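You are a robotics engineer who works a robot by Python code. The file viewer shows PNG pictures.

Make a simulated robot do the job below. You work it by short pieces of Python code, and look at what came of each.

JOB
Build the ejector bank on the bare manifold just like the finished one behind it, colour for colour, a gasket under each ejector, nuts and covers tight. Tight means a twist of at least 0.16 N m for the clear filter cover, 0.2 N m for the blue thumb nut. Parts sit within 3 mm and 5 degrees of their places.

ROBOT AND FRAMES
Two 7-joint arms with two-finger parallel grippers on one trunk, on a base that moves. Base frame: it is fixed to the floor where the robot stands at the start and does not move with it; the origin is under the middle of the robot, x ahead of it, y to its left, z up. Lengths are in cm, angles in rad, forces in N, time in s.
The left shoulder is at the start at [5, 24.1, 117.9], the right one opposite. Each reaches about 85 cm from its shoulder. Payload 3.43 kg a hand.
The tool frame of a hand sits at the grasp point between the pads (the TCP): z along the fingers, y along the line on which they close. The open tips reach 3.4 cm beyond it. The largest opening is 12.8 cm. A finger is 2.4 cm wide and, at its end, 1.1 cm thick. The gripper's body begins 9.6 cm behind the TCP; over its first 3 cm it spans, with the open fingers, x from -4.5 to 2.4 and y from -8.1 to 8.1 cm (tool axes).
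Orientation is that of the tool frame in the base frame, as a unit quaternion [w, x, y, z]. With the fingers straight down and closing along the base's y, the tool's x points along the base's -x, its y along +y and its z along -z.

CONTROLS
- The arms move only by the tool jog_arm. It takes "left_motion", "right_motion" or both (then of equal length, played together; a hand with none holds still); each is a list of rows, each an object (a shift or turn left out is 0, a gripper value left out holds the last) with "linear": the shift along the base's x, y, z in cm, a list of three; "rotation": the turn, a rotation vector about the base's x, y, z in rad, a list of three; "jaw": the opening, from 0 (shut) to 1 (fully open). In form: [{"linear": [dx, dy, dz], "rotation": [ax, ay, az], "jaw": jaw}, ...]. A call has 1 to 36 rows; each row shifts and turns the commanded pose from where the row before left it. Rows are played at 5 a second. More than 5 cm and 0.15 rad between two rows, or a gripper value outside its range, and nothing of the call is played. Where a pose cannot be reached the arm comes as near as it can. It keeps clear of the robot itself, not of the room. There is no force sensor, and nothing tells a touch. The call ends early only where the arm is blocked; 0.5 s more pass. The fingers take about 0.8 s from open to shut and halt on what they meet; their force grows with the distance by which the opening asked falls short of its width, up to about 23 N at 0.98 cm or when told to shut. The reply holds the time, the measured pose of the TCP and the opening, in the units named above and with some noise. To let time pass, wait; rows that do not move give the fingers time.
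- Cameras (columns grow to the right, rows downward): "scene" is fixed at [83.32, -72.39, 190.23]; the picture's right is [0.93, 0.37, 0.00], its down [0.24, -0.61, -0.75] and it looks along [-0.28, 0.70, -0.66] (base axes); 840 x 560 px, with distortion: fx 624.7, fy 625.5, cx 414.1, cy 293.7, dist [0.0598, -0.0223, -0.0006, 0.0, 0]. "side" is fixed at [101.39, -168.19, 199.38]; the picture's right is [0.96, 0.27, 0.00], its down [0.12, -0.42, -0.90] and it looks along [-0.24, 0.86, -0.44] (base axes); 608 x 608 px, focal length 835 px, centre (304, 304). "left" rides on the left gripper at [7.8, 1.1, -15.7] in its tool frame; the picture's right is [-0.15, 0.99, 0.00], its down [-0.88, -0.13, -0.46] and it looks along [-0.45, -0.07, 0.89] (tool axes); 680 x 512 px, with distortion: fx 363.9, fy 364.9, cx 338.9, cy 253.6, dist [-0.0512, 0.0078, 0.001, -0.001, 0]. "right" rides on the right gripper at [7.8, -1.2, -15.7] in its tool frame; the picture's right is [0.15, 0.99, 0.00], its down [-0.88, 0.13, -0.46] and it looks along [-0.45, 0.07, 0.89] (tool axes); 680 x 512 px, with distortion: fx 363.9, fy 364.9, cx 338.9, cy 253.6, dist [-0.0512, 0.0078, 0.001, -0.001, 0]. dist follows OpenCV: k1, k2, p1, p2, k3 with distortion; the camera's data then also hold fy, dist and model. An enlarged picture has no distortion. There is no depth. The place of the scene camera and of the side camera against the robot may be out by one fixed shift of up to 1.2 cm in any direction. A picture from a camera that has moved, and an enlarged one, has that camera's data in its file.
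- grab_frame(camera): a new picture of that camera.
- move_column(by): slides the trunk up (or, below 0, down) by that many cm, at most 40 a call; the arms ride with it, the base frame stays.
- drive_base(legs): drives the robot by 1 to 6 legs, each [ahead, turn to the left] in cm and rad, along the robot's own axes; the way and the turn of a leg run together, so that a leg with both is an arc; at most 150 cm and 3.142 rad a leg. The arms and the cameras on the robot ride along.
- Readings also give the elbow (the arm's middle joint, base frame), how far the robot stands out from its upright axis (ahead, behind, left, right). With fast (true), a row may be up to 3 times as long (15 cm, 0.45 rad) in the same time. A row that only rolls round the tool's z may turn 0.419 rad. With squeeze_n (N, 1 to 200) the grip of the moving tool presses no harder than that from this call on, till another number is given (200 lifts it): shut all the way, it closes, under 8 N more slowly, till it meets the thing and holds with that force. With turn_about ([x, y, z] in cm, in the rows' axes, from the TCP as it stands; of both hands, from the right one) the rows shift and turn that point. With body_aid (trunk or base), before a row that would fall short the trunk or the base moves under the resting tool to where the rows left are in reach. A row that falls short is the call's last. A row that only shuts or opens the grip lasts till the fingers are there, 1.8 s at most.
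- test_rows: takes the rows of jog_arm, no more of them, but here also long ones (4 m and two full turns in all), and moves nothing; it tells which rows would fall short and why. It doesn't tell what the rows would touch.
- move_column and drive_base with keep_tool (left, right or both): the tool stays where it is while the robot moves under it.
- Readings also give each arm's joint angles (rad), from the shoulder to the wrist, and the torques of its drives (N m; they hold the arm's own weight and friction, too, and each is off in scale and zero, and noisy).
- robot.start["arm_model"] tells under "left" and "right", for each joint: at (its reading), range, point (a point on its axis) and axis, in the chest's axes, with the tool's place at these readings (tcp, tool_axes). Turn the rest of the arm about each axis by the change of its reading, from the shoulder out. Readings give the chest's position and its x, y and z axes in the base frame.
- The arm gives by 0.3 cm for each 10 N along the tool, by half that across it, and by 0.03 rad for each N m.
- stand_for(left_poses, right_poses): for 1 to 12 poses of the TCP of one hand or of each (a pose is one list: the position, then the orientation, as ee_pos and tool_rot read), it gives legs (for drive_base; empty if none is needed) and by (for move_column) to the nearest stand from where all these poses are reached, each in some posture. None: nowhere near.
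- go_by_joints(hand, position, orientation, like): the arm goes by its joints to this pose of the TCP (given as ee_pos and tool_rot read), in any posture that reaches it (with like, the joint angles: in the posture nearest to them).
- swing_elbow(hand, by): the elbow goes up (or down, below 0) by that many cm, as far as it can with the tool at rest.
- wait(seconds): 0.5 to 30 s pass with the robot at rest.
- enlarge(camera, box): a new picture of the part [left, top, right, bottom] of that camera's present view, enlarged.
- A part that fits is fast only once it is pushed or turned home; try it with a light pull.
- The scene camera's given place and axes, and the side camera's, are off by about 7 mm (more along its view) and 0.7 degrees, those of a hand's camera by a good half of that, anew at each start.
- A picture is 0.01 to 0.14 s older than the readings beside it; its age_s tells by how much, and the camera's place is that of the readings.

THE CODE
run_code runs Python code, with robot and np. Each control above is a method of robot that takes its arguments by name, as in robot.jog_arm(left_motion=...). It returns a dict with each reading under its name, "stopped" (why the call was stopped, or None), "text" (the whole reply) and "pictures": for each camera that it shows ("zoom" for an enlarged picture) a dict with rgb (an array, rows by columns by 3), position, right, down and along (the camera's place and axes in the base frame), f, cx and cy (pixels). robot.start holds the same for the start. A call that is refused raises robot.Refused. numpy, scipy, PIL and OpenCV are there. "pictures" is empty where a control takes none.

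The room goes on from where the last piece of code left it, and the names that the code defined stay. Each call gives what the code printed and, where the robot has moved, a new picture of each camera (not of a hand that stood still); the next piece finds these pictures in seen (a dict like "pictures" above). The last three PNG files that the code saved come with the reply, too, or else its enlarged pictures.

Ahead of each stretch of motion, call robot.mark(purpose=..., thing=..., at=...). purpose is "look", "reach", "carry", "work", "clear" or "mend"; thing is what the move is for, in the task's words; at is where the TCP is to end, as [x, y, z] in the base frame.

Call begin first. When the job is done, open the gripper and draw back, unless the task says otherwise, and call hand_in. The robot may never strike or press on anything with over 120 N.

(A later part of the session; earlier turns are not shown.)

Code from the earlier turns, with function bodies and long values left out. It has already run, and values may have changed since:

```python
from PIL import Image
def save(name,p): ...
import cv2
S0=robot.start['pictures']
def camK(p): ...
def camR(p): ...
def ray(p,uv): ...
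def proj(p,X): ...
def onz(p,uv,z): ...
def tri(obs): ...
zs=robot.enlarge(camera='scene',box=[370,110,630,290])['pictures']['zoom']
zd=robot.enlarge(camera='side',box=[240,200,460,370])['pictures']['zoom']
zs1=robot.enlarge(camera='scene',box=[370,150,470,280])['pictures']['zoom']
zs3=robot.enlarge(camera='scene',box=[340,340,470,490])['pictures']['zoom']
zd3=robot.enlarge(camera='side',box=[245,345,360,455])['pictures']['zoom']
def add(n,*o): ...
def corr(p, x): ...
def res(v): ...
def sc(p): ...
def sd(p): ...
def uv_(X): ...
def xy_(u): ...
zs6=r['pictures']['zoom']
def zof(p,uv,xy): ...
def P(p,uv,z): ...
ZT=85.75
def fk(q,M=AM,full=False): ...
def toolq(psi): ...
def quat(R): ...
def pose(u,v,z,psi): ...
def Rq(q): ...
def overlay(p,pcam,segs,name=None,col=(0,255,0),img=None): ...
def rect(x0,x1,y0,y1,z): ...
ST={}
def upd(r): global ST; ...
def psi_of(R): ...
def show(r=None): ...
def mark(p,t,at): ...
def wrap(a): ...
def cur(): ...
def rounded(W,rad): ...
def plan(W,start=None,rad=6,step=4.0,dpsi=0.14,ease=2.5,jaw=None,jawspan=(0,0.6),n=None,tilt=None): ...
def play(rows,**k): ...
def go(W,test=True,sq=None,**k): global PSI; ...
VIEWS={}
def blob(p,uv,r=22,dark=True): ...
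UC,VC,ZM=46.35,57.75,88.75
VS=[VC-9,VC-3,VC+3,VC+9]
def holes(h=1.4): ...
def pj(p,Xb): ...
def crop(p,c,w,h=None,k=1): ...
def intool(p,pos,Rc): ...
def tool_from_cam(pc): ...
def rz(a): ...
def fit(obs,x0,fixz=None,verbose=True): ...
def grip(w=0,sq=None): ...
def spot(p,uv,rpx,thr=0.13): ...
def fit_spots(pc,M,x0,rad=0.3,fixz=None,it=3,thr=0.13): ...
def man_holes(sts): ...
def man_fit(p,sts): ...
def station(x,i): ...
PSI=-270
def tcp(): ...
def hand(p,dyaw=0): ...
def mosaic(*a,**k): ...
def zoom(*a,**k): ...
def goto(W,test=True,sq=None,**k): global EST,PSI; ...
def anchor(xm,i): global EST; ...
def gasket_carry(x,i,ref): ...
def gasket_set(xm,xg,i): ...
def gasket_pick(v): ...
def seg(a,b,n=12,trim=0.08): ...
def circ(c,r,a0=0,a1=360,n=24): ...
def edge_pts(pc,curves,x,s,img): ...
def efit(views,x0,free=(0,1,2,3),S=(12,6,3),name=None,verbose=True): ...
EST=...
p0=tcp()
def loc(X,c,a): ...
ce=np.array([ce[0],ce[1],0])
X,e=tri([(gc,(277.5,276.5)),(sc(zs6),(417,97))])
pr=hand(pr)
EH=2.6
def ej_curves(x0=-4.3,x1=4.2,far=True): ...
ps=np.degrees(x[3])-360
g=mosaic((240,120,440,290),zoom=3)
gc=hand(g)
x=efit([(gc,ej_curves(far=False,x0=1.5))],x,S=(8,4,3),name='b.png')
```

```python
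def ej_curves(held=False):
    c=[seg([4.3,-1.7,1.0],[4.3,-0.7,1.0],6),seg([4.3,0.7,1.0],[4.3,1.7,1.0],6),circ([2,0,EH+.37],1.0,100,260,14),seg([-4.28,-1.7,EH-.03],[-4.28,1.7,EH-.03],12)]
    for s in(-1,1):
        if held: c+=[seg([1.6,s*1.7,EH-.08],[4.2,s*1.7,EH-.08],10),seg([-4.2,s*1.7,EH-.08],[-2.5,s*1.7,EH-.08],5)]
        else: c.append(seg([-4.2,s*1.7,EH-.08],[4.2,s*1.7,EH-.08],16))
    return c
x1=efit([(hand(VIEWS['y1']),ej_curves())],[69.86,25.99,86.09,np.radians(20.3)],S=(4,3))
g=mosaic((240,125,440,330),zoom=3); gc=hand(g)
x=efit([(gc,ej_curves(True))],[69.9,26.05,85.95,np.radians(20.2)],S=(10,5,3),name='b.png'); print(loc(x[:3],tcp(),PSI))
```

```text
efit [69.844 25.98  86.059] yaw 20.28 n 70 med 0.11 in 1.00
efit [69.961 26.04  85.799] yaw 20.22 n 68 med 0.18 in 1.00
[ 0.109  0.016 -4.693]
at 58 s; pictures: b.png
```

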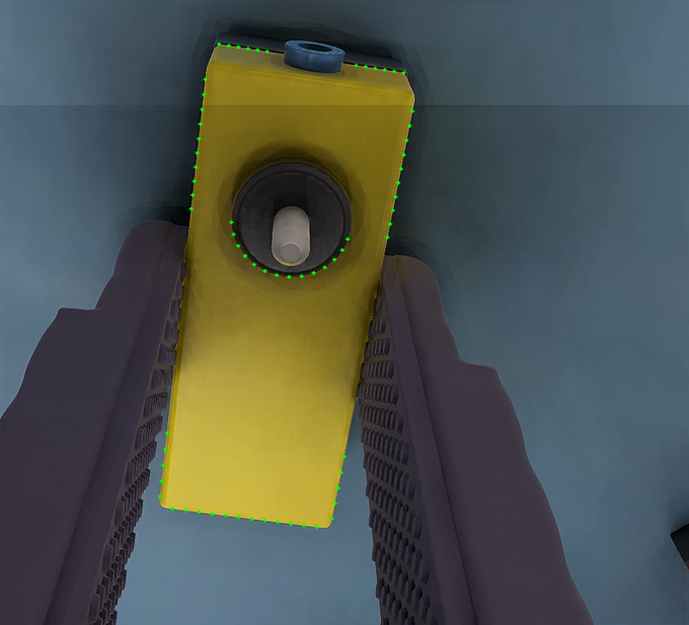

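```python
INH=loc(x[:3],tcp(),PSI); DY=np.degrees(x[3])-PSI-360
mark('carry','yellow ejector',[46.46,48.75,93.7]); p0=tcp()
goto([[p0[0],p0[1],99,PSI+10],[58,38,101.5,-260],[46.46,48.75,100,-180],[46.46,48.75,95.3,-180]],rad=4,step=3.5,ease=3)
m=mosaic((130,100,560,340),zoom=3); save('a.png',m)
```

```text
stopped None | t 63.6 tcp [46.242 48.559 95.29 ] fk [46.473 48.604 95.254] psi -179.91 z [ 0.     0.002 -1.   ] w 3.33
  q [1.363, 1.71, -1.349, 2.154, -1.538, 1.567, -1.176] tq [4.02, 2.75, 6.54, 1.39, 0.17, -0.02, 0.17]
  elbow [ 56.103  19.582 118.84 ] chest [  1.102  20.124 117.94 ] head 87.14 [-4.09, 19.49, 1.783] [37.3, 28.0, 57.5, 61.1]
  est [46.46 48.75 95.3 ] est-reading [0.218 0.191 0.01 ]
at 64 s; pictures: scene, right, side, a.png
```

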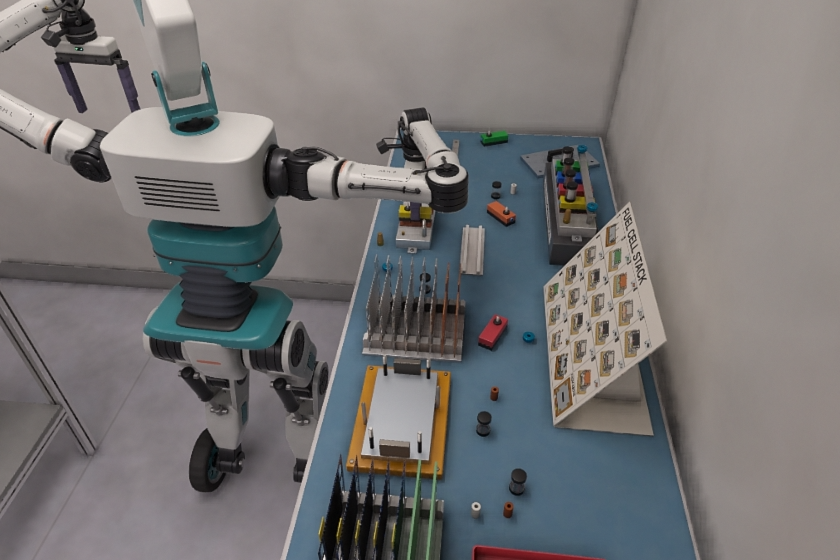

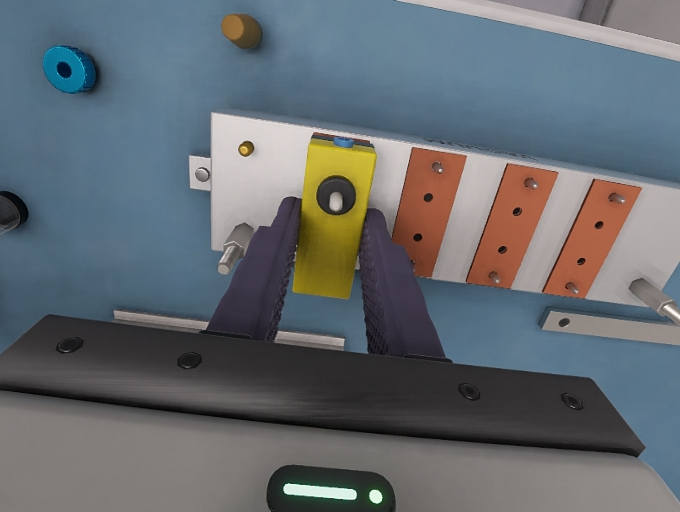

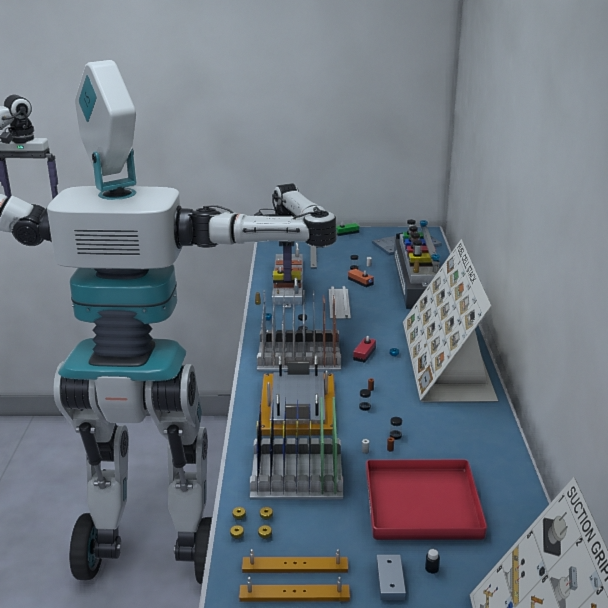

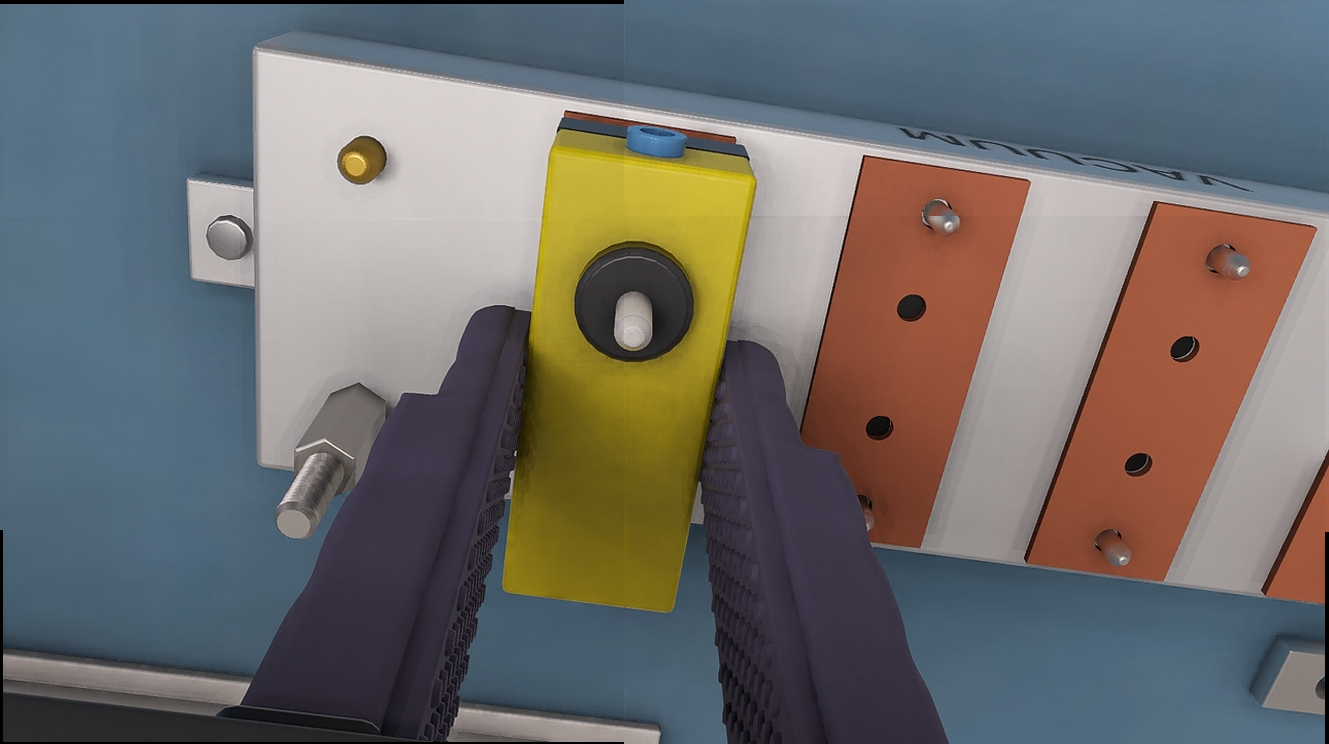

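```python
MO=np.array([UC,VC,ZM])
def pin(i,s): return [s*3.4,VS[i]-VC,1.1]
def gh(i,s): return [s*1.4,VS[i]-VC,0.25]
STN=[2.8,-14.5,5.04];STF=[2.8,14.5,5.04]
pc=hand(m)
xm=fit([(pc,[pin(1,-1),pin(2,-1),pin(2,1),STN,gh(1,-1),gh(1,1),gh(2,-1),gh(2,1)],[(950,225),(1241,270),(1123,559),(293,523),(911,307),(879,427),(1184,348),(1138,464)])],[*MO,0])
def ej_in_hand(pc,name=None):
    x=efit([(pc,ej_curves(True))],[*(tcp()+rz(np.radians(PSI))@INH),np.radians(PSI+DY)],S=(6,4,3),name=name); print('in hand',loc(x[:3],tcp(),PSI)); return x
xe=ej_in_hand(pc)
d=station(xm,0)+[0,0,0.25]-xe[:3]; dyaw=np.degrees(wrap(xm[3]+np.pi-xe[3])); print('to go',d,dyaw)
sh=xm[:3]-MO
print('nipple',P(pc,(357,163),xm[2]+1.1)-sh,'screw',P(pc,(227,237),xm[2]-2.3)-sh)
X,e=tri([(pc,(357,163)),(sc(zs1),(346,352))]); print(uv_(X)-sh,e)
print('nipple d',np.linalg.norm(P(pc,(337,157),89.6)-P(pc,(386,164),89.6)))
m['est']=m['est']-sh; VIEWS['e1']=m
```

```text
fit [46.39  57.721 88.832] yaw 0.09 rms 0.74 max 1.76
efit [46.341 48.739 90.586] yaw -179.96 n 68 med 0.14 in 1.00
in hand [ 0.119  0.011 -4.714]
to go [ 0.063 -0.018 -1.504] 0.04980683399114905
nipple [43.499 43.316 89.85 ] screw [46.388 39.691 86.45 ]
[43.515 43.263 89.644] [0.03176223250390344, 0.03176223250389206]
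nipple d 0.9381180020734019
at 64 s; pictures: none, as the robot has not moved
```

```python
t=EST+d
goto([[t[0],t[1],EST[2]-0.4,PSI+dyaw],[t[0],t[1],t[2]-0.3,PSI+dyaw]],step=0.5,rad=0.3)
m=mosaic((130,100,560,340),zoom=3); save('a.png',m)
pc=hand(m); xe=ej_in_hand(pc)
def gask_curves(i,sides=True):
    o=np.array([0,VS[i]-VC,0.25]); return [seg([-4.29,-1.69,0],[-4.29,1.69,0])+o,seg([-4.29,1.69,0],[4.29,1.69,0],20)+o,seg([-4.29,-1.69,-.25],[0,-1.69,-.25],10)+o]
xm2=efit([(pc,gask_curves(1)+gask_curves(2))],xm); xm1=efit([(hand(VIEWS['e1']),gask_curves(1)+gask_curves(2))],[*MO,0])
print('ej rel manifold',xe[:3]-(xm2[:3]-xm1[:3]))
```

```text
stopped None | t 65.1 tcp [46.439 48.37  93.82 ] fk [46.532 48.591 93.846] psi 179.87 z [ 0.002 -0.002 -1.   ] w 3.33
  q [1.335, 1.707, -1.374, 2.152, -1.566, 1.525, -1.173] tq [1.85, 1.02, 4.78, 1.95, 0.36, -0.64, 0.24]
  elbow [ 55.947  20.039 118.89 ] chest [  1.075  20.101 117.95 ] head 87.13 [-4.09, 19.49, 1.783] [37.3, 28.0, 57.6, 61.1]
  est [46.523 48.732 93.496] est-reading [ 0.084  0.362 -0.324]
efit [46.414 48.715 88.794] yaw -180.15 n 68 med 0.11 in 1.00
in hand [ 0.109  0.017 -4.702]
efit [46.374 57.704 88.497] yaw -0.11 n 77 med 0.34 in 0.94
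efit [46.308 57.718 88.802] yaw -0.05 n 84 med 0.24 in 0.99
ej rel manifold [46.348 48.729 89.099]
at 65 s; pictures: scene, right, side, a.png
```

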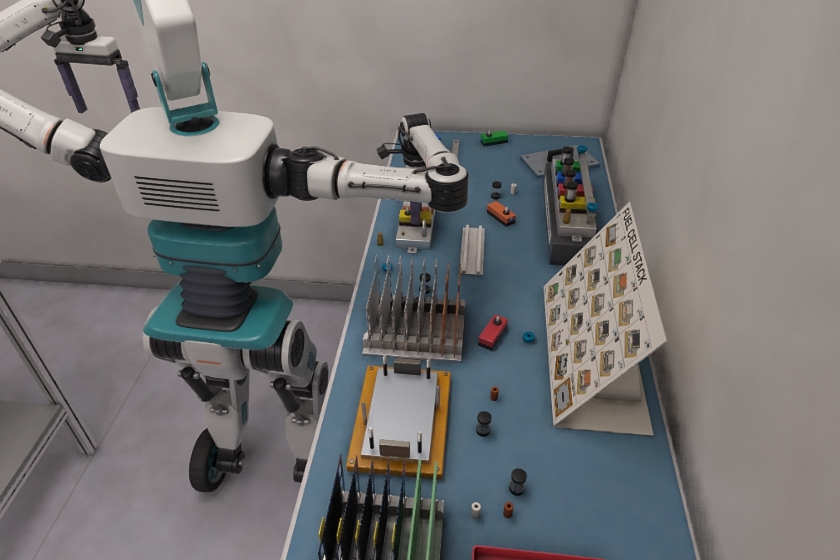

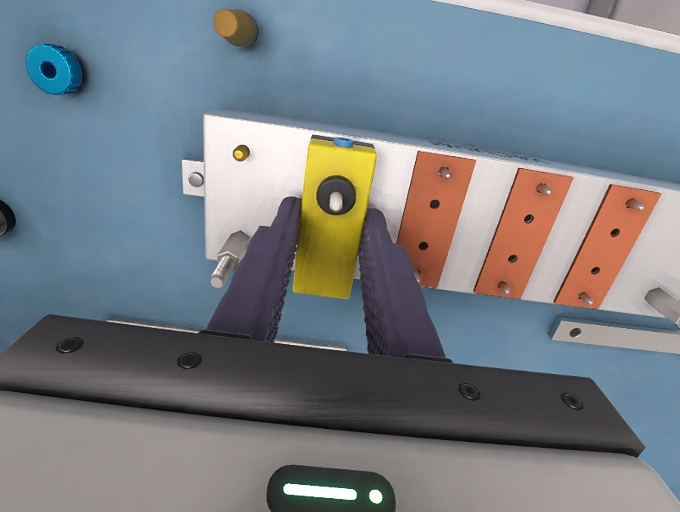

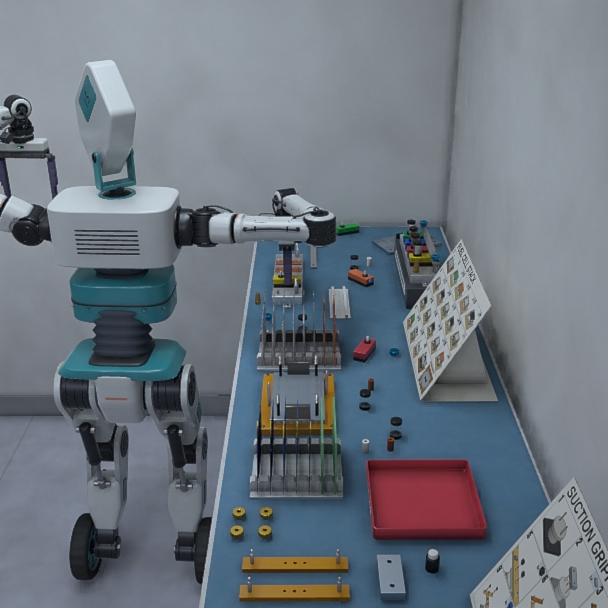

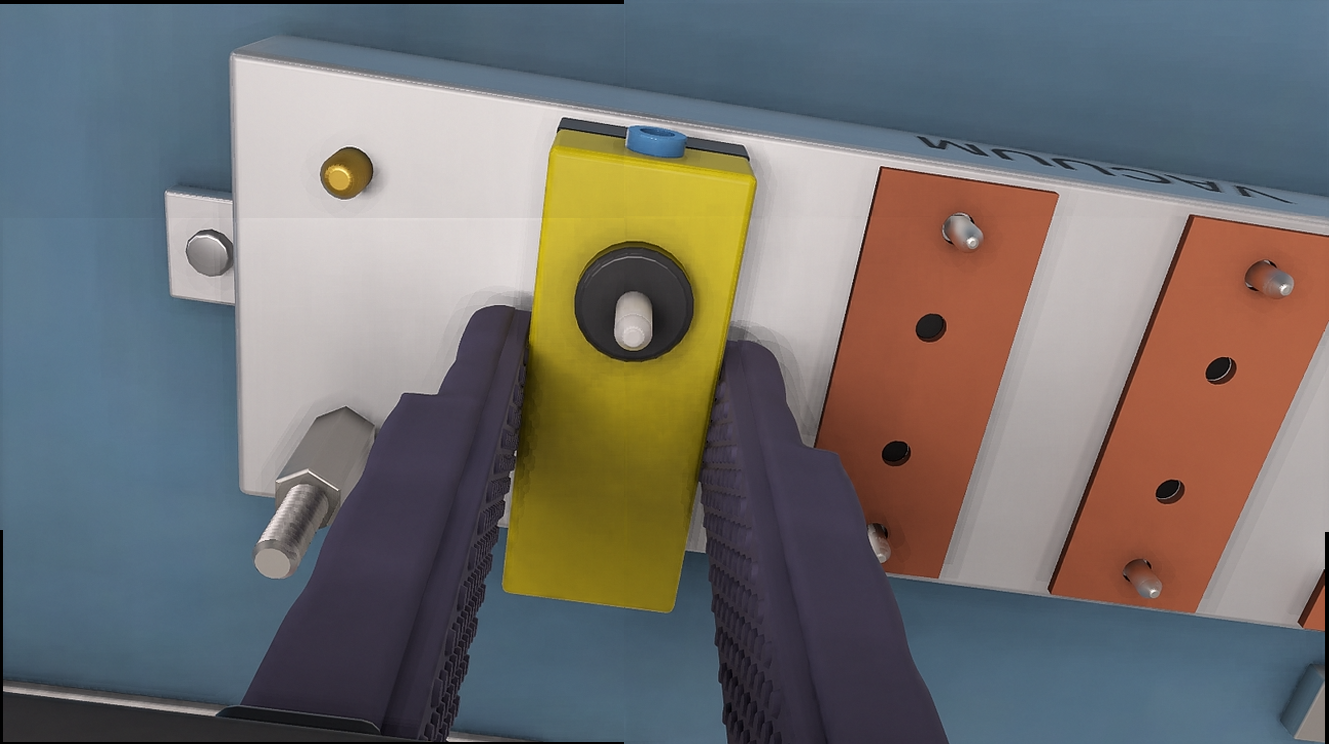

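```python
c=proj(sc(S0['scene']),xy_([UC,VS[0],90]))[0]; a=zoom(c,10,'scene'); 
c=proj(sd(S0['side']),xy_([UC,VS[0],90]))[0]; b=zoom(c,10,'side')
def side_by(ims,name,h=420):
    Image.fromarray(np.hstack([cv2.resize(np.asarray(i['rgb'] if isinstance(i,dict) else i).astype(np.uint8),None,fx=h/(i['rgb'] if isinstance(i,dict) else i).shape[0],fy=h/(i['rgb'] if isinstance(i,dict) else i).shape[0],interpolation=cv2.INTER_AREA)[:h] for i in ims])).save(name)
side_by([a,b],'a.png',560)
```

```text
at 65 s; pictures: a.png
```

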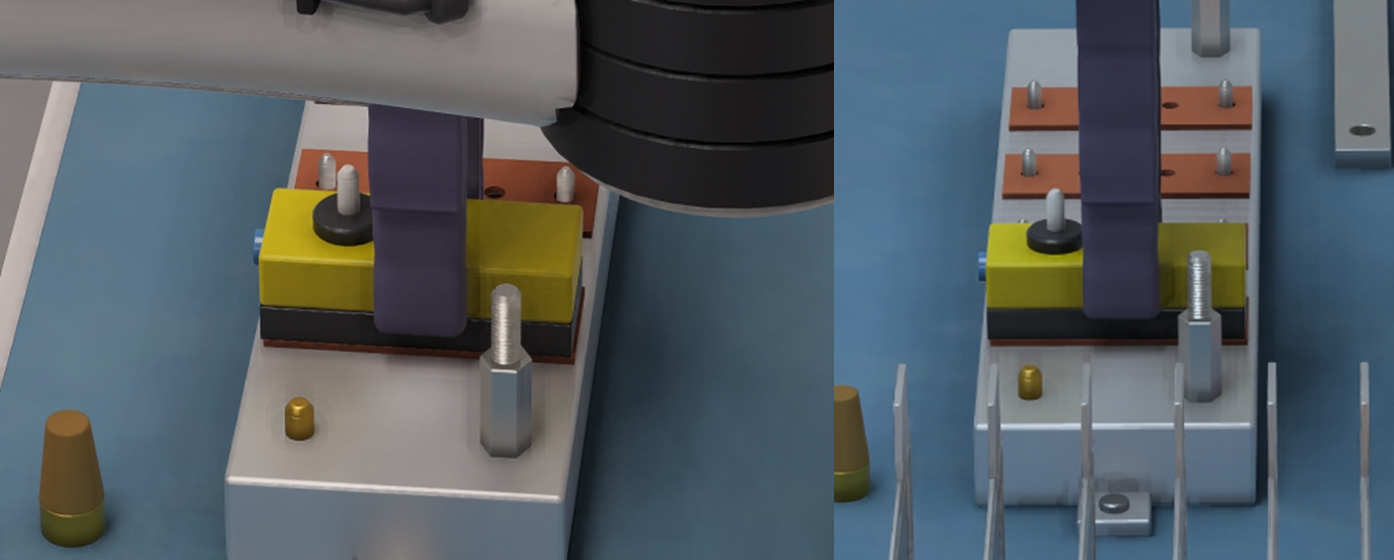

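```python
for a,b in [((260,479),(232,333)),((298,478),(261,333)),((221,464),(205,318))]:
    X,e=tri([(sc(zs),a),(sd(zd),b)]); print('plate top',uv_(X),np.round(e,2))
EST=EST+[-0.066,0.014,0.0]; PSI=-180+dyaw
mark('clear','yellow ejector',[46.5,48.75,99])
goto([[EST[0],EST[1],EST[2]+0.3,PSI]],n=2,jaw=5.2,jawspan=(0,0.4)); grip(5.2)
mark('reach','red ejector',[68.3,10.3,90.15]); p0=tcp()
W=[[p0[0],p0[1],100,PSI],[66,36,101,-240],[69,12,101,-290],[68.3,10.4,98,-294.5],[68.3,10.4,94.3,-294.5]]
rows=plan(W+[[68.3,10.4,90,-294.5]],start=[*EST,PSI],rad=5);print(len(rows),robot.test_rows(right_motion=rows)['text'])
```

```text
plate top [57.164 18.961 99.503] [0.07 0.07]
plate top [59.988 19.84  99.088] [0.17 0.17]
plate top [ 54.436  17.375 101.926] [0.09 0.09]
stopped None | t 65.9 tcp [46.261 48.439 93.82 ] fk [46.319 48.598 93.866] psi 179.87 z [ 0.002 -0.002 -1.   ] w 5.25
  q [1.333, 1.705, -1.37, 2.157, -1.564, 1.527, -1.164] tq [3.63, 3.25, 5.89, 1.34, 0.09, 0.0, 0.17]
  elbow [ 56.241  19.824 118.86 ] chest [  1.093  20.127 117.93 ] head 87.14 [-4.1, 19.49, 1.783] [37.3, 28.0, 57.5, 61.1]
  est [46.457 48.746 93.796] est-reading [ 0.196  0.307 -0.024]
stopped None | t 66.1 tcp [46.283 48.444 93.83 ] fk [46.337 48.653 93.907] psi 179.87 z [ 0.002 -0.002 -1.   ] w 5.25
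  q [1.335, 1.705, -1.37, 2.157, -1.564, 1.527, -1.164] tq [3.68, 3.38, 5.84, 1.01, 0.11, 0.0, 0.11]
  elbow [ 55.975  20.332 118.8  ] chest [  1.108  20.144 117.93 ] head 87.14 [-4.09, 19.49, 1.783] [37.4, 28.0, 57.5, 61.1]
20 right hand would fall short: row 18, 19 (row 18: joint 2, 6 at its end (1 is at the shoulder); short by 2.9 cm and 0.0 rad; another posture of the arm reaches the last pose; with body_aid the robot looks for a place from which the rows are in reach)
at 66 s; pictures: scene, right, side
```

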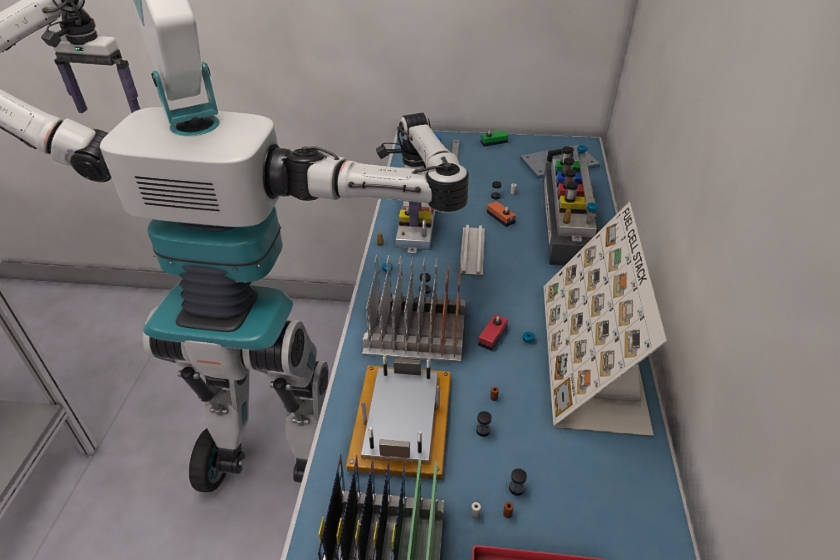

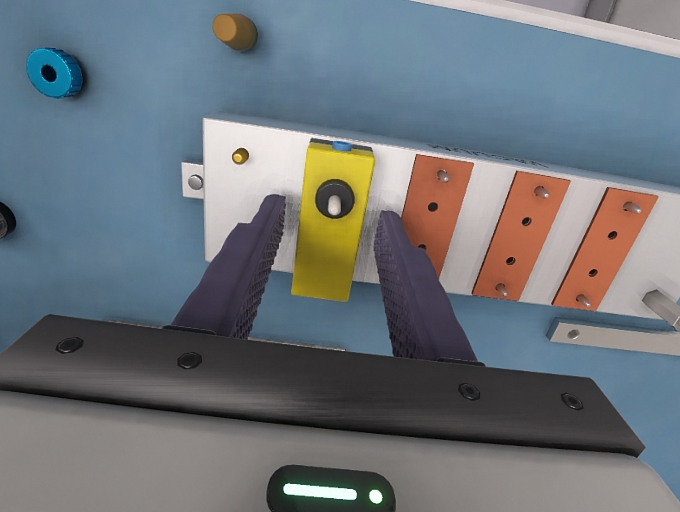

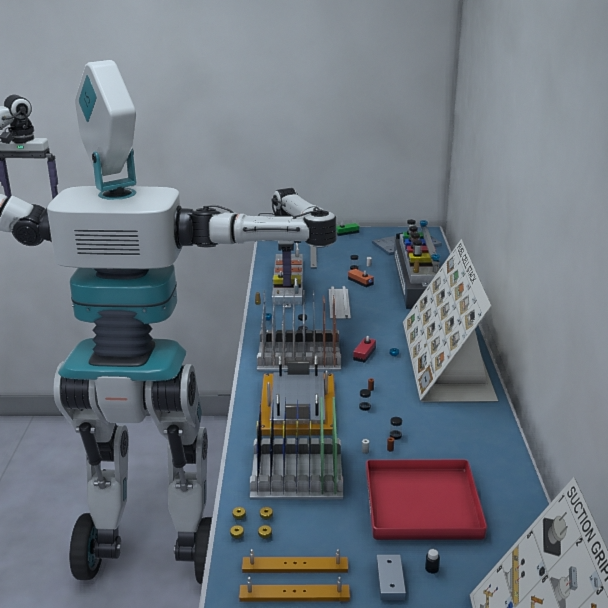

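```python
def chest():
    ax=np.array(ST['chest axes']); return uv_(ST['chest position']),ST['robot x, y, heading'][2]
def meas():
    r=ST; x,T=fk(r['right_joint angles']); xf=uv_(np.array(r['chest position'])+np.array(r['chest axes']).T@x); return (xf+cur()[0])/2
OFFM=np.array([0.14,0.33,0.03])
def drive(legs,**k):
    global EST,PSI
    c0,h0=chest(); r=upd(robot.drive_base(legs=[[float(a),float(b)] for a,b in legs],**k)); show(); c1,h1=chest()
    if not k.get('keep_tool'):
        PSI=PSI+np.degrees(wrap(h1-h0)); e=c1+rz(h1-h0)@(EST-OFFM-c0)+OFFM; e[2]=EST[2]; EST=(e+meas()+OFFM)/2
    print('  est',EST,PSI,'vs meas',EST-meas())
    if r['stopped']: raise RuntimeError(r['stopped'])
    return r
p0=tcp(); goto([[p0[0],p0[1],100.5,PSI],[55,43,101.5,-205]],rad=4)
drive([[0,np.radians(-20)]])
W=[[68.3,14,101,-285],[68.3,10.4,98,-294.5],[68.3,10.4,94.3,-294.5]]
rows=plan(W+[[68.3,10.4,90,-294.5]],start=[*EST,PSI],rad=5);t=robot.test_rows(right_motion=rows)['text'];print(len(rows),t)
if 'every row' in t:
    goto(W,rad=5,jaw=5.6); g=mosaic((240,90,440,340),zoom=3); gc=hand(g)
    x=efit([(gc,ej_curves())],[68.3,10.4,85.8,np.radians(65.5)],S=(25,12,6,3),name='a.png')
```

```text
stopped None | t 68.0 tcp [ 55.006  42.635 101.51 ] fk [ 55.121  42.691 101.62 ] psi 154.82 z [-0.004  0.006 -1.   ] w 5.25
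  q [1.477, 1.943, -1.262, 2.018, -1.438, 1.749, -1.089] tq [0.32, 1.2, 6.3, 0.72, -0.01, 0.08, 0.1]
  elbow [ 54.337  13.119 119.49 ] chest [  1.105  20.134 117.98 ] head 87.14 [-4.09, 19.49, 1.783] [32.1, 28.0, 57.5, 59.2]
  est [ 55.   43.  101.5] est-reading [-0.006  0.365 -0.01 ]
stopped None | t 69.7 tcp [ 59.299  23.149 101.58 ] fk [ 59.554  23.119 101.593] psi 135.37 z [ 0.001 -0.003 -1.   ] w 5.25
  q [1.471, 1.936, -1.258, 2.018, -1.442, 1.756, -1.086] tq [0.43, 1.96, 6.15, 0.88, 0.09, -0.08, 0.15]
  elbow [ 48.993  -4.538 119.43 ] chest [  1.111  20.081 117.98 ] head 67.42 [-4.3, 19.09, 1.443] [32.2, 28.0, 57.5, 59.2]
  est [ 59.506  23.597 101.558] -224.48056503444798 vs meas [ 0.079  0.463 -0.028]
14 every row is in reach
stopped stopped in row 10 (right hand): the arm was blocked; the commanded pose is now the measured one | t 72.9 tcp [ 64.07   16.144 101.14 ] fk [ 63.988  16.18  101.065] psi 85.58 z [-0.071  0.018 -0.997] w 7.97
  q [1.443, 2.051, -1.307, 1.798, -1.408, 1.733, -0.546] tq [0.14, 2.04, 7.71, -0.15, -0.68, -1.13, 0.32]
  elbow [ 46.663  -7.014 120.48 ] chest [  0.921  20.029 118.27 ] head 67.41 [-4.3, 19.1, 1.443] [30.2, 28.0, 57.8, 67.6]
  est [68.3 10.4 94.3] est-reading [ 4.23  -5.744 -6.84 ]
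Traceback (most recent call last):
  File "code46", line 20, in <module>
    goto(W,rad=5,jaw=5.6); g=mosaic((240,90,440,340),zoom=3); gc=hand(g)
    ~~~~^^^^^^^^^^^^^^^^^
  File "code28", line 19, in goto
    if r['stopped']: raise RuntimeError(r['stopped'])
                     ^^^^^^^^^^^^^^^^^^^^^^^^^^^^^^^^
RuntimeError: stopped in row 10 (right hand): the arm was blocked; the commanded pose is now the measured one
at 73 s; pictures: scene, right, left, side
```

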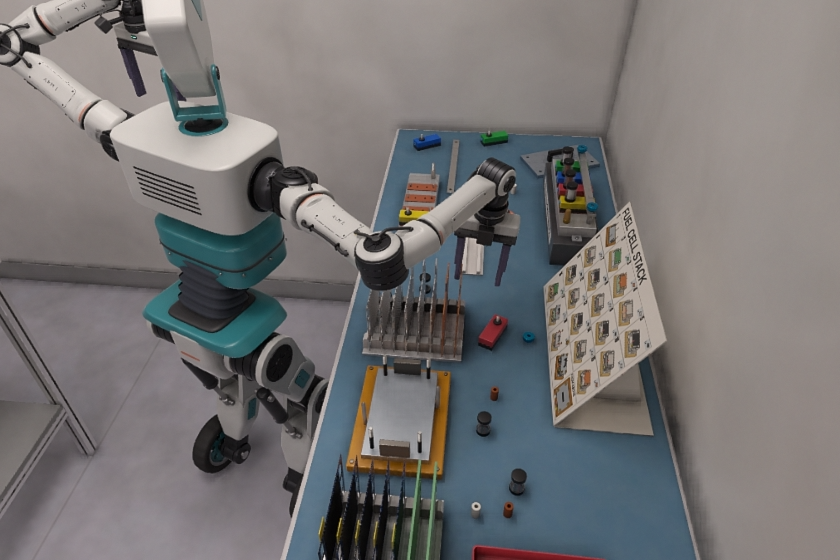

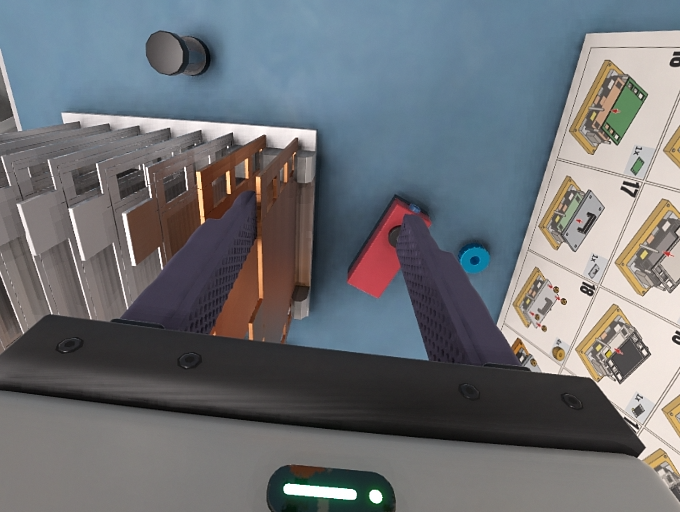

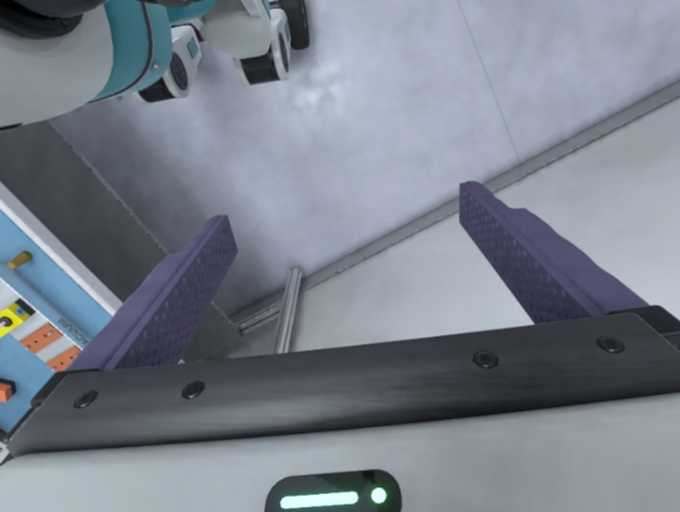

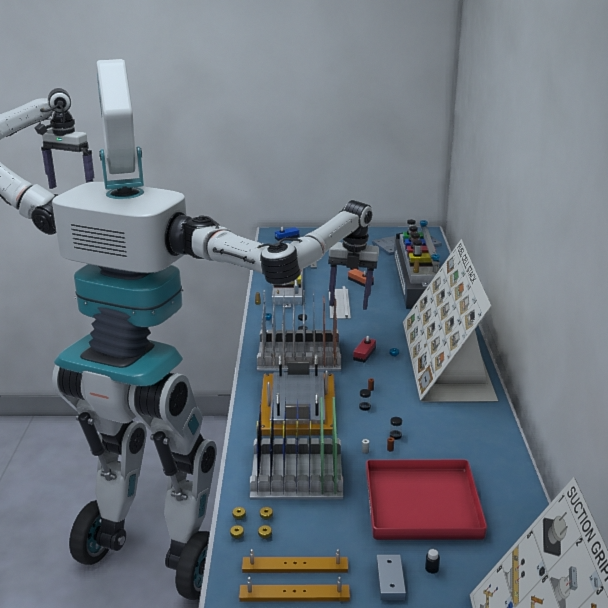

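```python
EST=meas()+OFFM
a=zoom((440,290),4.5,'scene'); b=zoom((322,318),5,'side'); side_by([a,b],'a.png',560)
g=zoom((250,230),2.5); save('b.png',g)
```

```text
at 73 s; pictures: a.png, b.png
```

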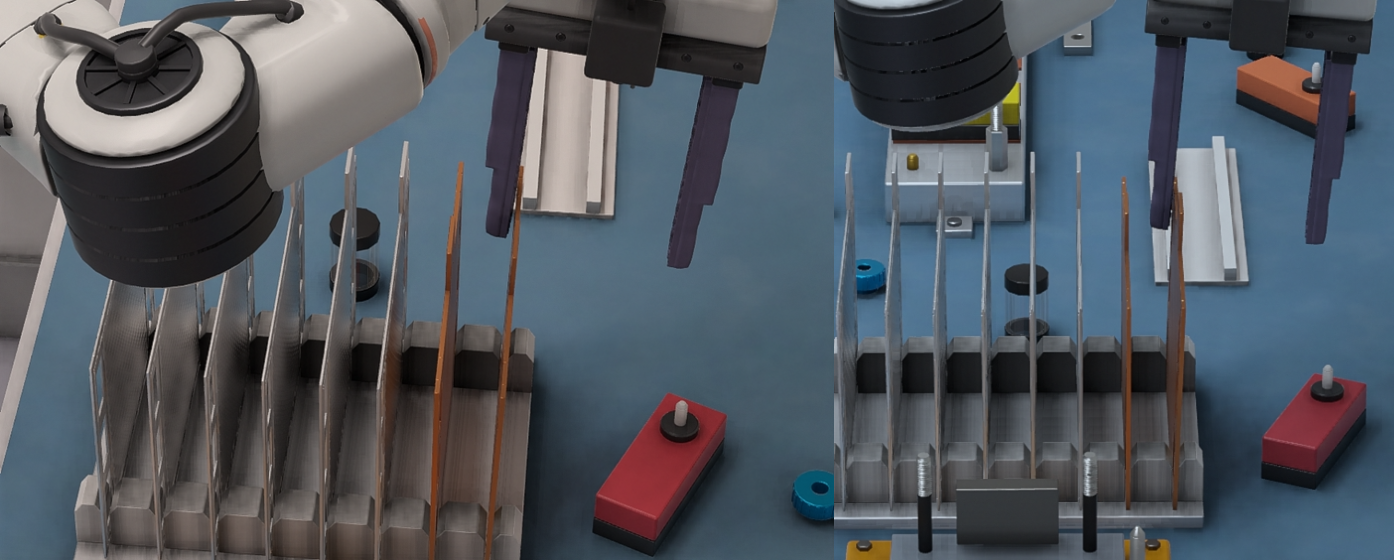

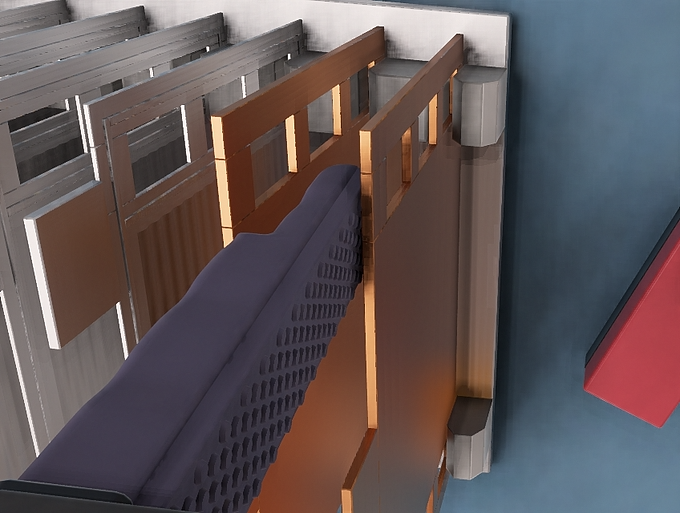

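```python
mark('mend','finger caught on the plate rack',[64,16.4,106.5])
rows=[{'jaw':8.8/12.8},{'linear':[float(a) for a in xy_([-0.1,0,0.6])]},{'linear':[float(a) for a in xy_([0,0,1.4])]},{'linear':[float(a) for a in xy_([0,0,1.8])]},{'linear':[float(a) for a in xy_([0,0,1.4])]},{'linear':[float(a) for a in xy_([0,0,0.5])]}]
play(rows)
EST=meas()+OFFM
a=zoom((440,290),4.5,'scene'); b=zoom((300,440),5,'side'); side_by([a,b],'a.png',560)
```

```text
stopped None | t 75.5 tcp [ 64.204  16.294 107.   ] fk [ 64.117  16.339 106.909] psi 85.58 z [-0.067  0.022 -0.998] w 8.85
  q [1.178, 2.07, -0.986, 1.742, -1.279, 1.789, -0.555] tq [-1.14, 4.9, 6.58, -0.11, 0.08, 0.07, 0.17]
  elbow [ 46.389  -6.266 124.01 ] chest [  0.979  20.013 118.02 ] head 67.41 [-4.3, 19.09, 1.443] [30.4, 28.0, 57.6, 67.6]
at 76 s; pictures: scene, right, side, a.png
```

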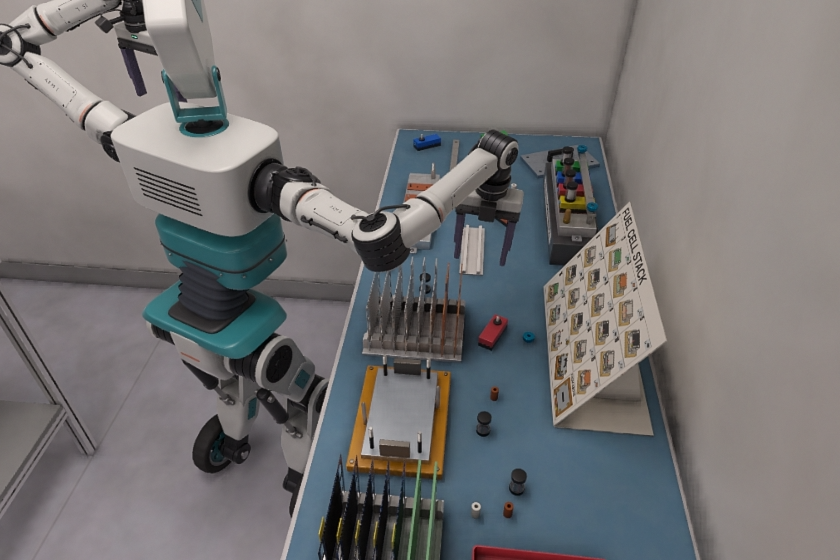

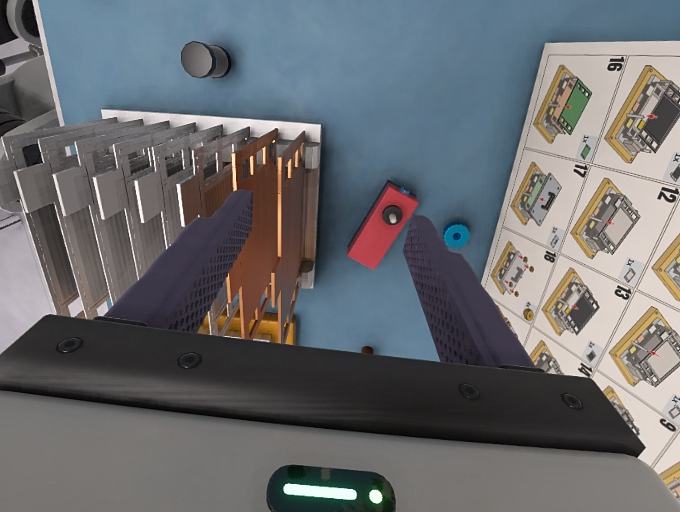

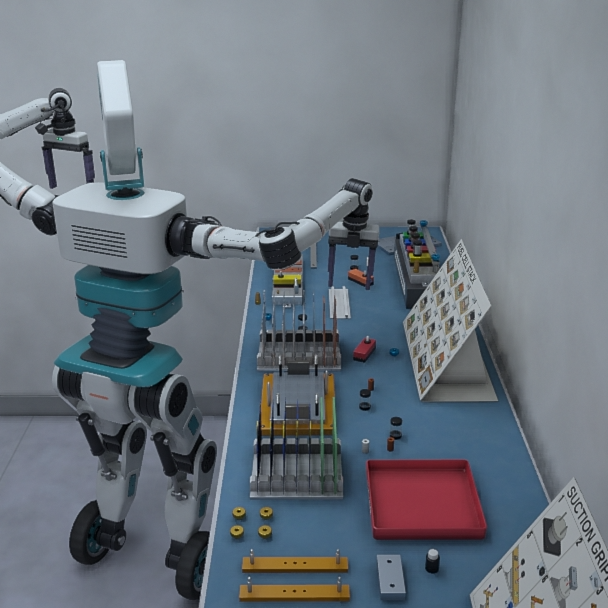

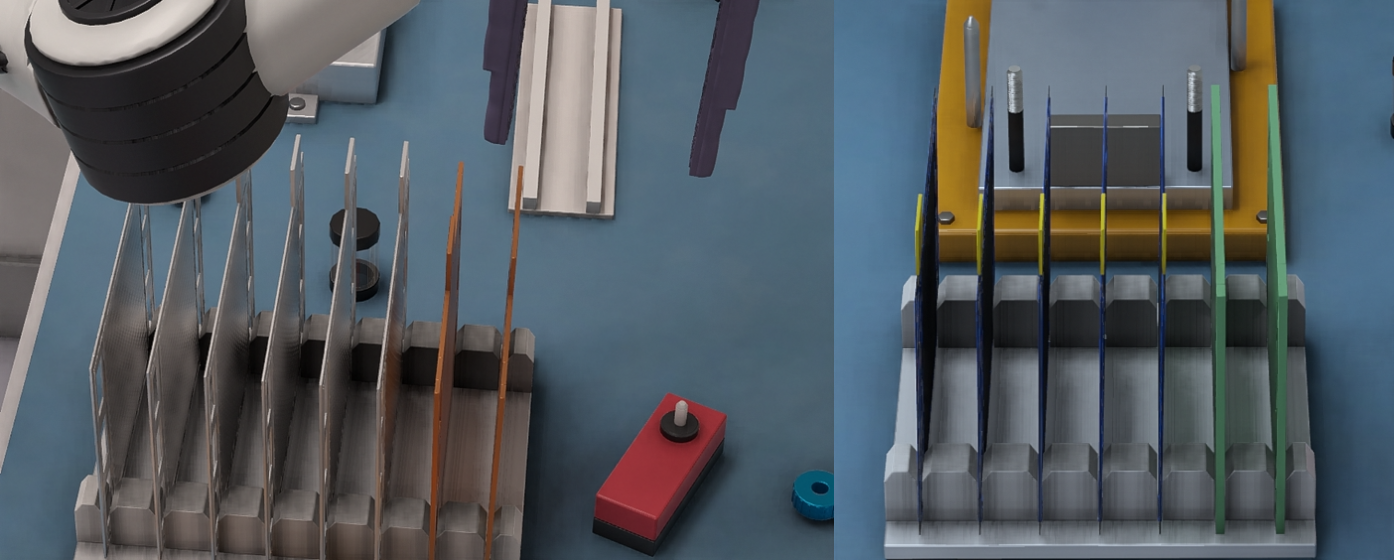

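```python
print('rack2',[P(sd(b),c,ZT) for c in [((885-834)*608/560,556*608/560),((1315-834)*608/560,556*608/560)]])
for a_,b_ in [((239,432),(84,293)),((477,453),(404,292)),((537,459),(469,292)),((178,427),(84,293))]:
    X,e=tri([(sc(zs3),a_),(sd(zd3),b_)]); print(uv_(X),np.round(e,2))
BOX={'rack1':([38.5,0.5,85],[60.6,20.3,102.3]),'rack1base':([38.5,0.5,85],[62,21,90]),'fc':([41,-28.6,85],[59.6,-2.8,96]),'rack2':([38,-52,85],[60.8,-31,102.5]),'rack2base':([38,-52,85],[62,-31,90]),
'sample':([84,38,85],[97,79,104]),'wall':([0,109.3,0],[120,130,250]),'table':([32.6,-200,80],[110,110,85.7]),'manifold':([41.7,40.8,85],[51,74.7,88.75]),
'studN':([48.4,42.5,88],[49.9,44,93.85]),'studF':([48.4,71.5,88],[49.9,73,93.85]),'grack':([59.3,31.5,85],[65.5,52,87]),'orange':([63,54,85],[74.5,62.5,90.4]),
'plate':([76,78,85],[100,102,92]),'tray':([65,-65,85],[92,-39.5,89])}
def cyl(n,u,v,r,top,bot=85): BOX[n]=([u-r,v-r,bot],[u+r,v+r,top])
for n,a_ in {'covA':(51.2,24.7,1.3,90.4),'covB':(66.7,-16.3,1.3,90.4),'covC':(73.2,-28.3,1.3,90.4),'covD':(68.3,68.6,1.3,90.4),'white1':(73.5,72.1,.75,88.4),'white2':(65.7,-34.1,.75,88.4),'brown1':(68.7,-7.7,.75,88.4),'brown2':(71.4,-33.5,.75,88.4),'nutA':(40.8,31.6,1.4,87.1),'nutB':(76.3,10.1,1.4,87.1),'sil':(37.35,42.3,.9,89.4)}.items(): cyl(n,*a_)
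def ejbox(i): BOX['ej%d'%i]=([42,VS[i]-1.7,88],[50.7,VS[i]+1.7,91.7]); cyl('stem%d'%i,44.35,VS[i],.3,93.7,91)
ejbox(0)
def boxpts(lo,hi,d=0.6):
    g_=[np.linspace(a,b,max(2,int((b-a)/d)+2)) for a,b in zip(lo,hi)]; X=np.array(np.meshgrid(*g_)).reshape(3,-1).T
    return X[(np.isclose(X,lo)|np.isclose(X,hi)).any(1)]
HELD=None
def toolpts(w):
    L=[boxpts([-2.4,-6.4,-15],[2.4,6.4,-9.6],1.2),boxpts([-4.5,-2,-15],[-2.4,2,-9.6],1.2),boxpts([5,-3,-18],[10.5,1.5,-13],1.5),boxpts([-4.2,-4.2,-29],[4.2,4.2,-15],2)]
    for s in(-1,1):
        L+=[boxpts([-1.2,w/2,0],[1.2,w/2+1.1,3.4])*[1,s,1],boxpts([-1.2,w/2,-9.6],[1.2,w/2+1.8,0],0.9)*[1,s,1]]
    if HELD is not None: L.append(boxpts(*HELD))
    return np.vstack(L)
def clear(rows,start,ignore=()):
    x=np.array(start[:3],float);ps=np.radians(start[3]);w=ST['right_width'];best={}
    for r in rows:
        d=uv_(r.get('linear',[0,0,0]));dp=r.get('rotation',[0,0,0])[2]; w1=r['jaw']*12.8 if 'jaw' in r else w
        if HELD is not None: w1=w
        T=toolpts(max(w,w1));w=w1
        for k in range(3):
            x=x+d/3;ps+=dp/3; X=T@(rz(ps)@np.diag([1,-1,-1.])).T+x
            for n,(lo,hi) in BOX.items():
                if n in ignore: continue
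                q=np.maximum(np.array(lo)-X,X-np.array(hi)); dist=(np.linalg.norm(np.maximum(q,0),axis=1)+np.minimum(q.max(1),0)).min(); best[n]=min(best.get(n,99),dist)
            m_=(X[:,1]>-16)&(X[:,1]<30)
            if m_.any(): best['sign']=min(best.get('sign',99),(((80.2+(X[m_,2]-86)*15/26)-X[m_,0])*0.866).min())
    return sorted([(round(float(v),1),k) for k,v in best.items()])[:4]
def goto(W,test=True,sq=None,margin=1.0,ignore=(),level=False,dry=False,**k):
    global PSI,EST
    rows=plan(W,start=[*EST,PSI],**k)
    cl=clear(rows,[*EST,PSI],ignore); print('  rows',len(rows),'clearance',cl)
    if cl[0][0]<margin: raise RuntimeError('too close')
    if level:
        z_=Rq(ST['right_tool_rot'])[:,2]; ax=np.cross(z_,[0,0,-1.]); n_=max(2,len(rows)//2); done=0
        for r in rows[:n_]:
            r['rotation']=[float(a) for a in np.array(r['rotation'])+rz(done+r['rotation'][2]/2)@ax/n_]; done+=r['rotation'][2]
    if test:
        t=robot.test_rows(right_motion=rows[:36])
        if 'every row is in reach' not in t['text']: print('NOT MOVED:',t['text']); raise RuntimeError('reach')
    if dry: return rows
    r=play(rows,**({} if sq is None else {'squeeze_n':sq})); PSI=W[-1][3]; EST=np.array(W[-1][:3],float)
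    print('  est',EST,'est-meas',EST-meas())
    if r['stopped']: raise RuntimeError(r['stopped'])
    return r
PSI=cur()[1]-360
mark('reach','red ejector',[68.3,10.3,90.15])
goto([[68.4,10.4,106,-294.5],[68.3,10.4,94.3,-294.5]],rad=2.5,jaw=5.4,jawspan=(0,0.4),level=True,dpsi=0.12,margin=0.8)
g=mosaic((240,90,440,340),zoom=3); gc=hand(g)
x=efit([(gc,ej_curves())],[68.3,10.4,85.8,np.radians(65.5)],S=(25,12,6,3),name='a.png')
```

```text
rack2 [array([ 40.632, -50.74 ,  85.75 ]), array([ 60.014, -50.82 ,  85.75 ])]
[ 43.656 -32.303  98.518] [1.34 1.34]
[ 55.774 -33.161  99.426] [0.02 0.02]
[ 58.453 -33.21   99.451] [0.01 0.01]
[ 42.437 -33.265  99.497] [0.01 0.01]
  rows 9 clearance [(1.0, 'rack1'), (2.5, 'rack1base'), (4.6, 'nutB'), (5.2, 'table')]
stopped None | t 77.8 tcp [68.059 10.19  94.19 ] fk [68.143 10.253 93.898] psi 65.31 z [ 0.003  0.004 -1.   ] w 5.36
  q [1.232, 2.138, -1.475, 1.707, -1.417, 1.354, -0.405] tq [-2.24, 5.33, 6.5, 0.6, 0.08, -0.09, 0.17]
  elbow [ 44.639  -8.019 123.79 ] chest [  1.071  20.009 118.38 ] head 67.40 [-4.3, 19.09, 1.443] [28.0, 28.0, 57.8, 72.3]
  est [68.3 10.4 94.3] est-meas [0.199 0.179 0.256]
efit [68.372 10.373 86.086] yaw 65.86 n 70 med 0.11 in 1.00
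at 78 s; pictures: scene, right, side, a.png
```

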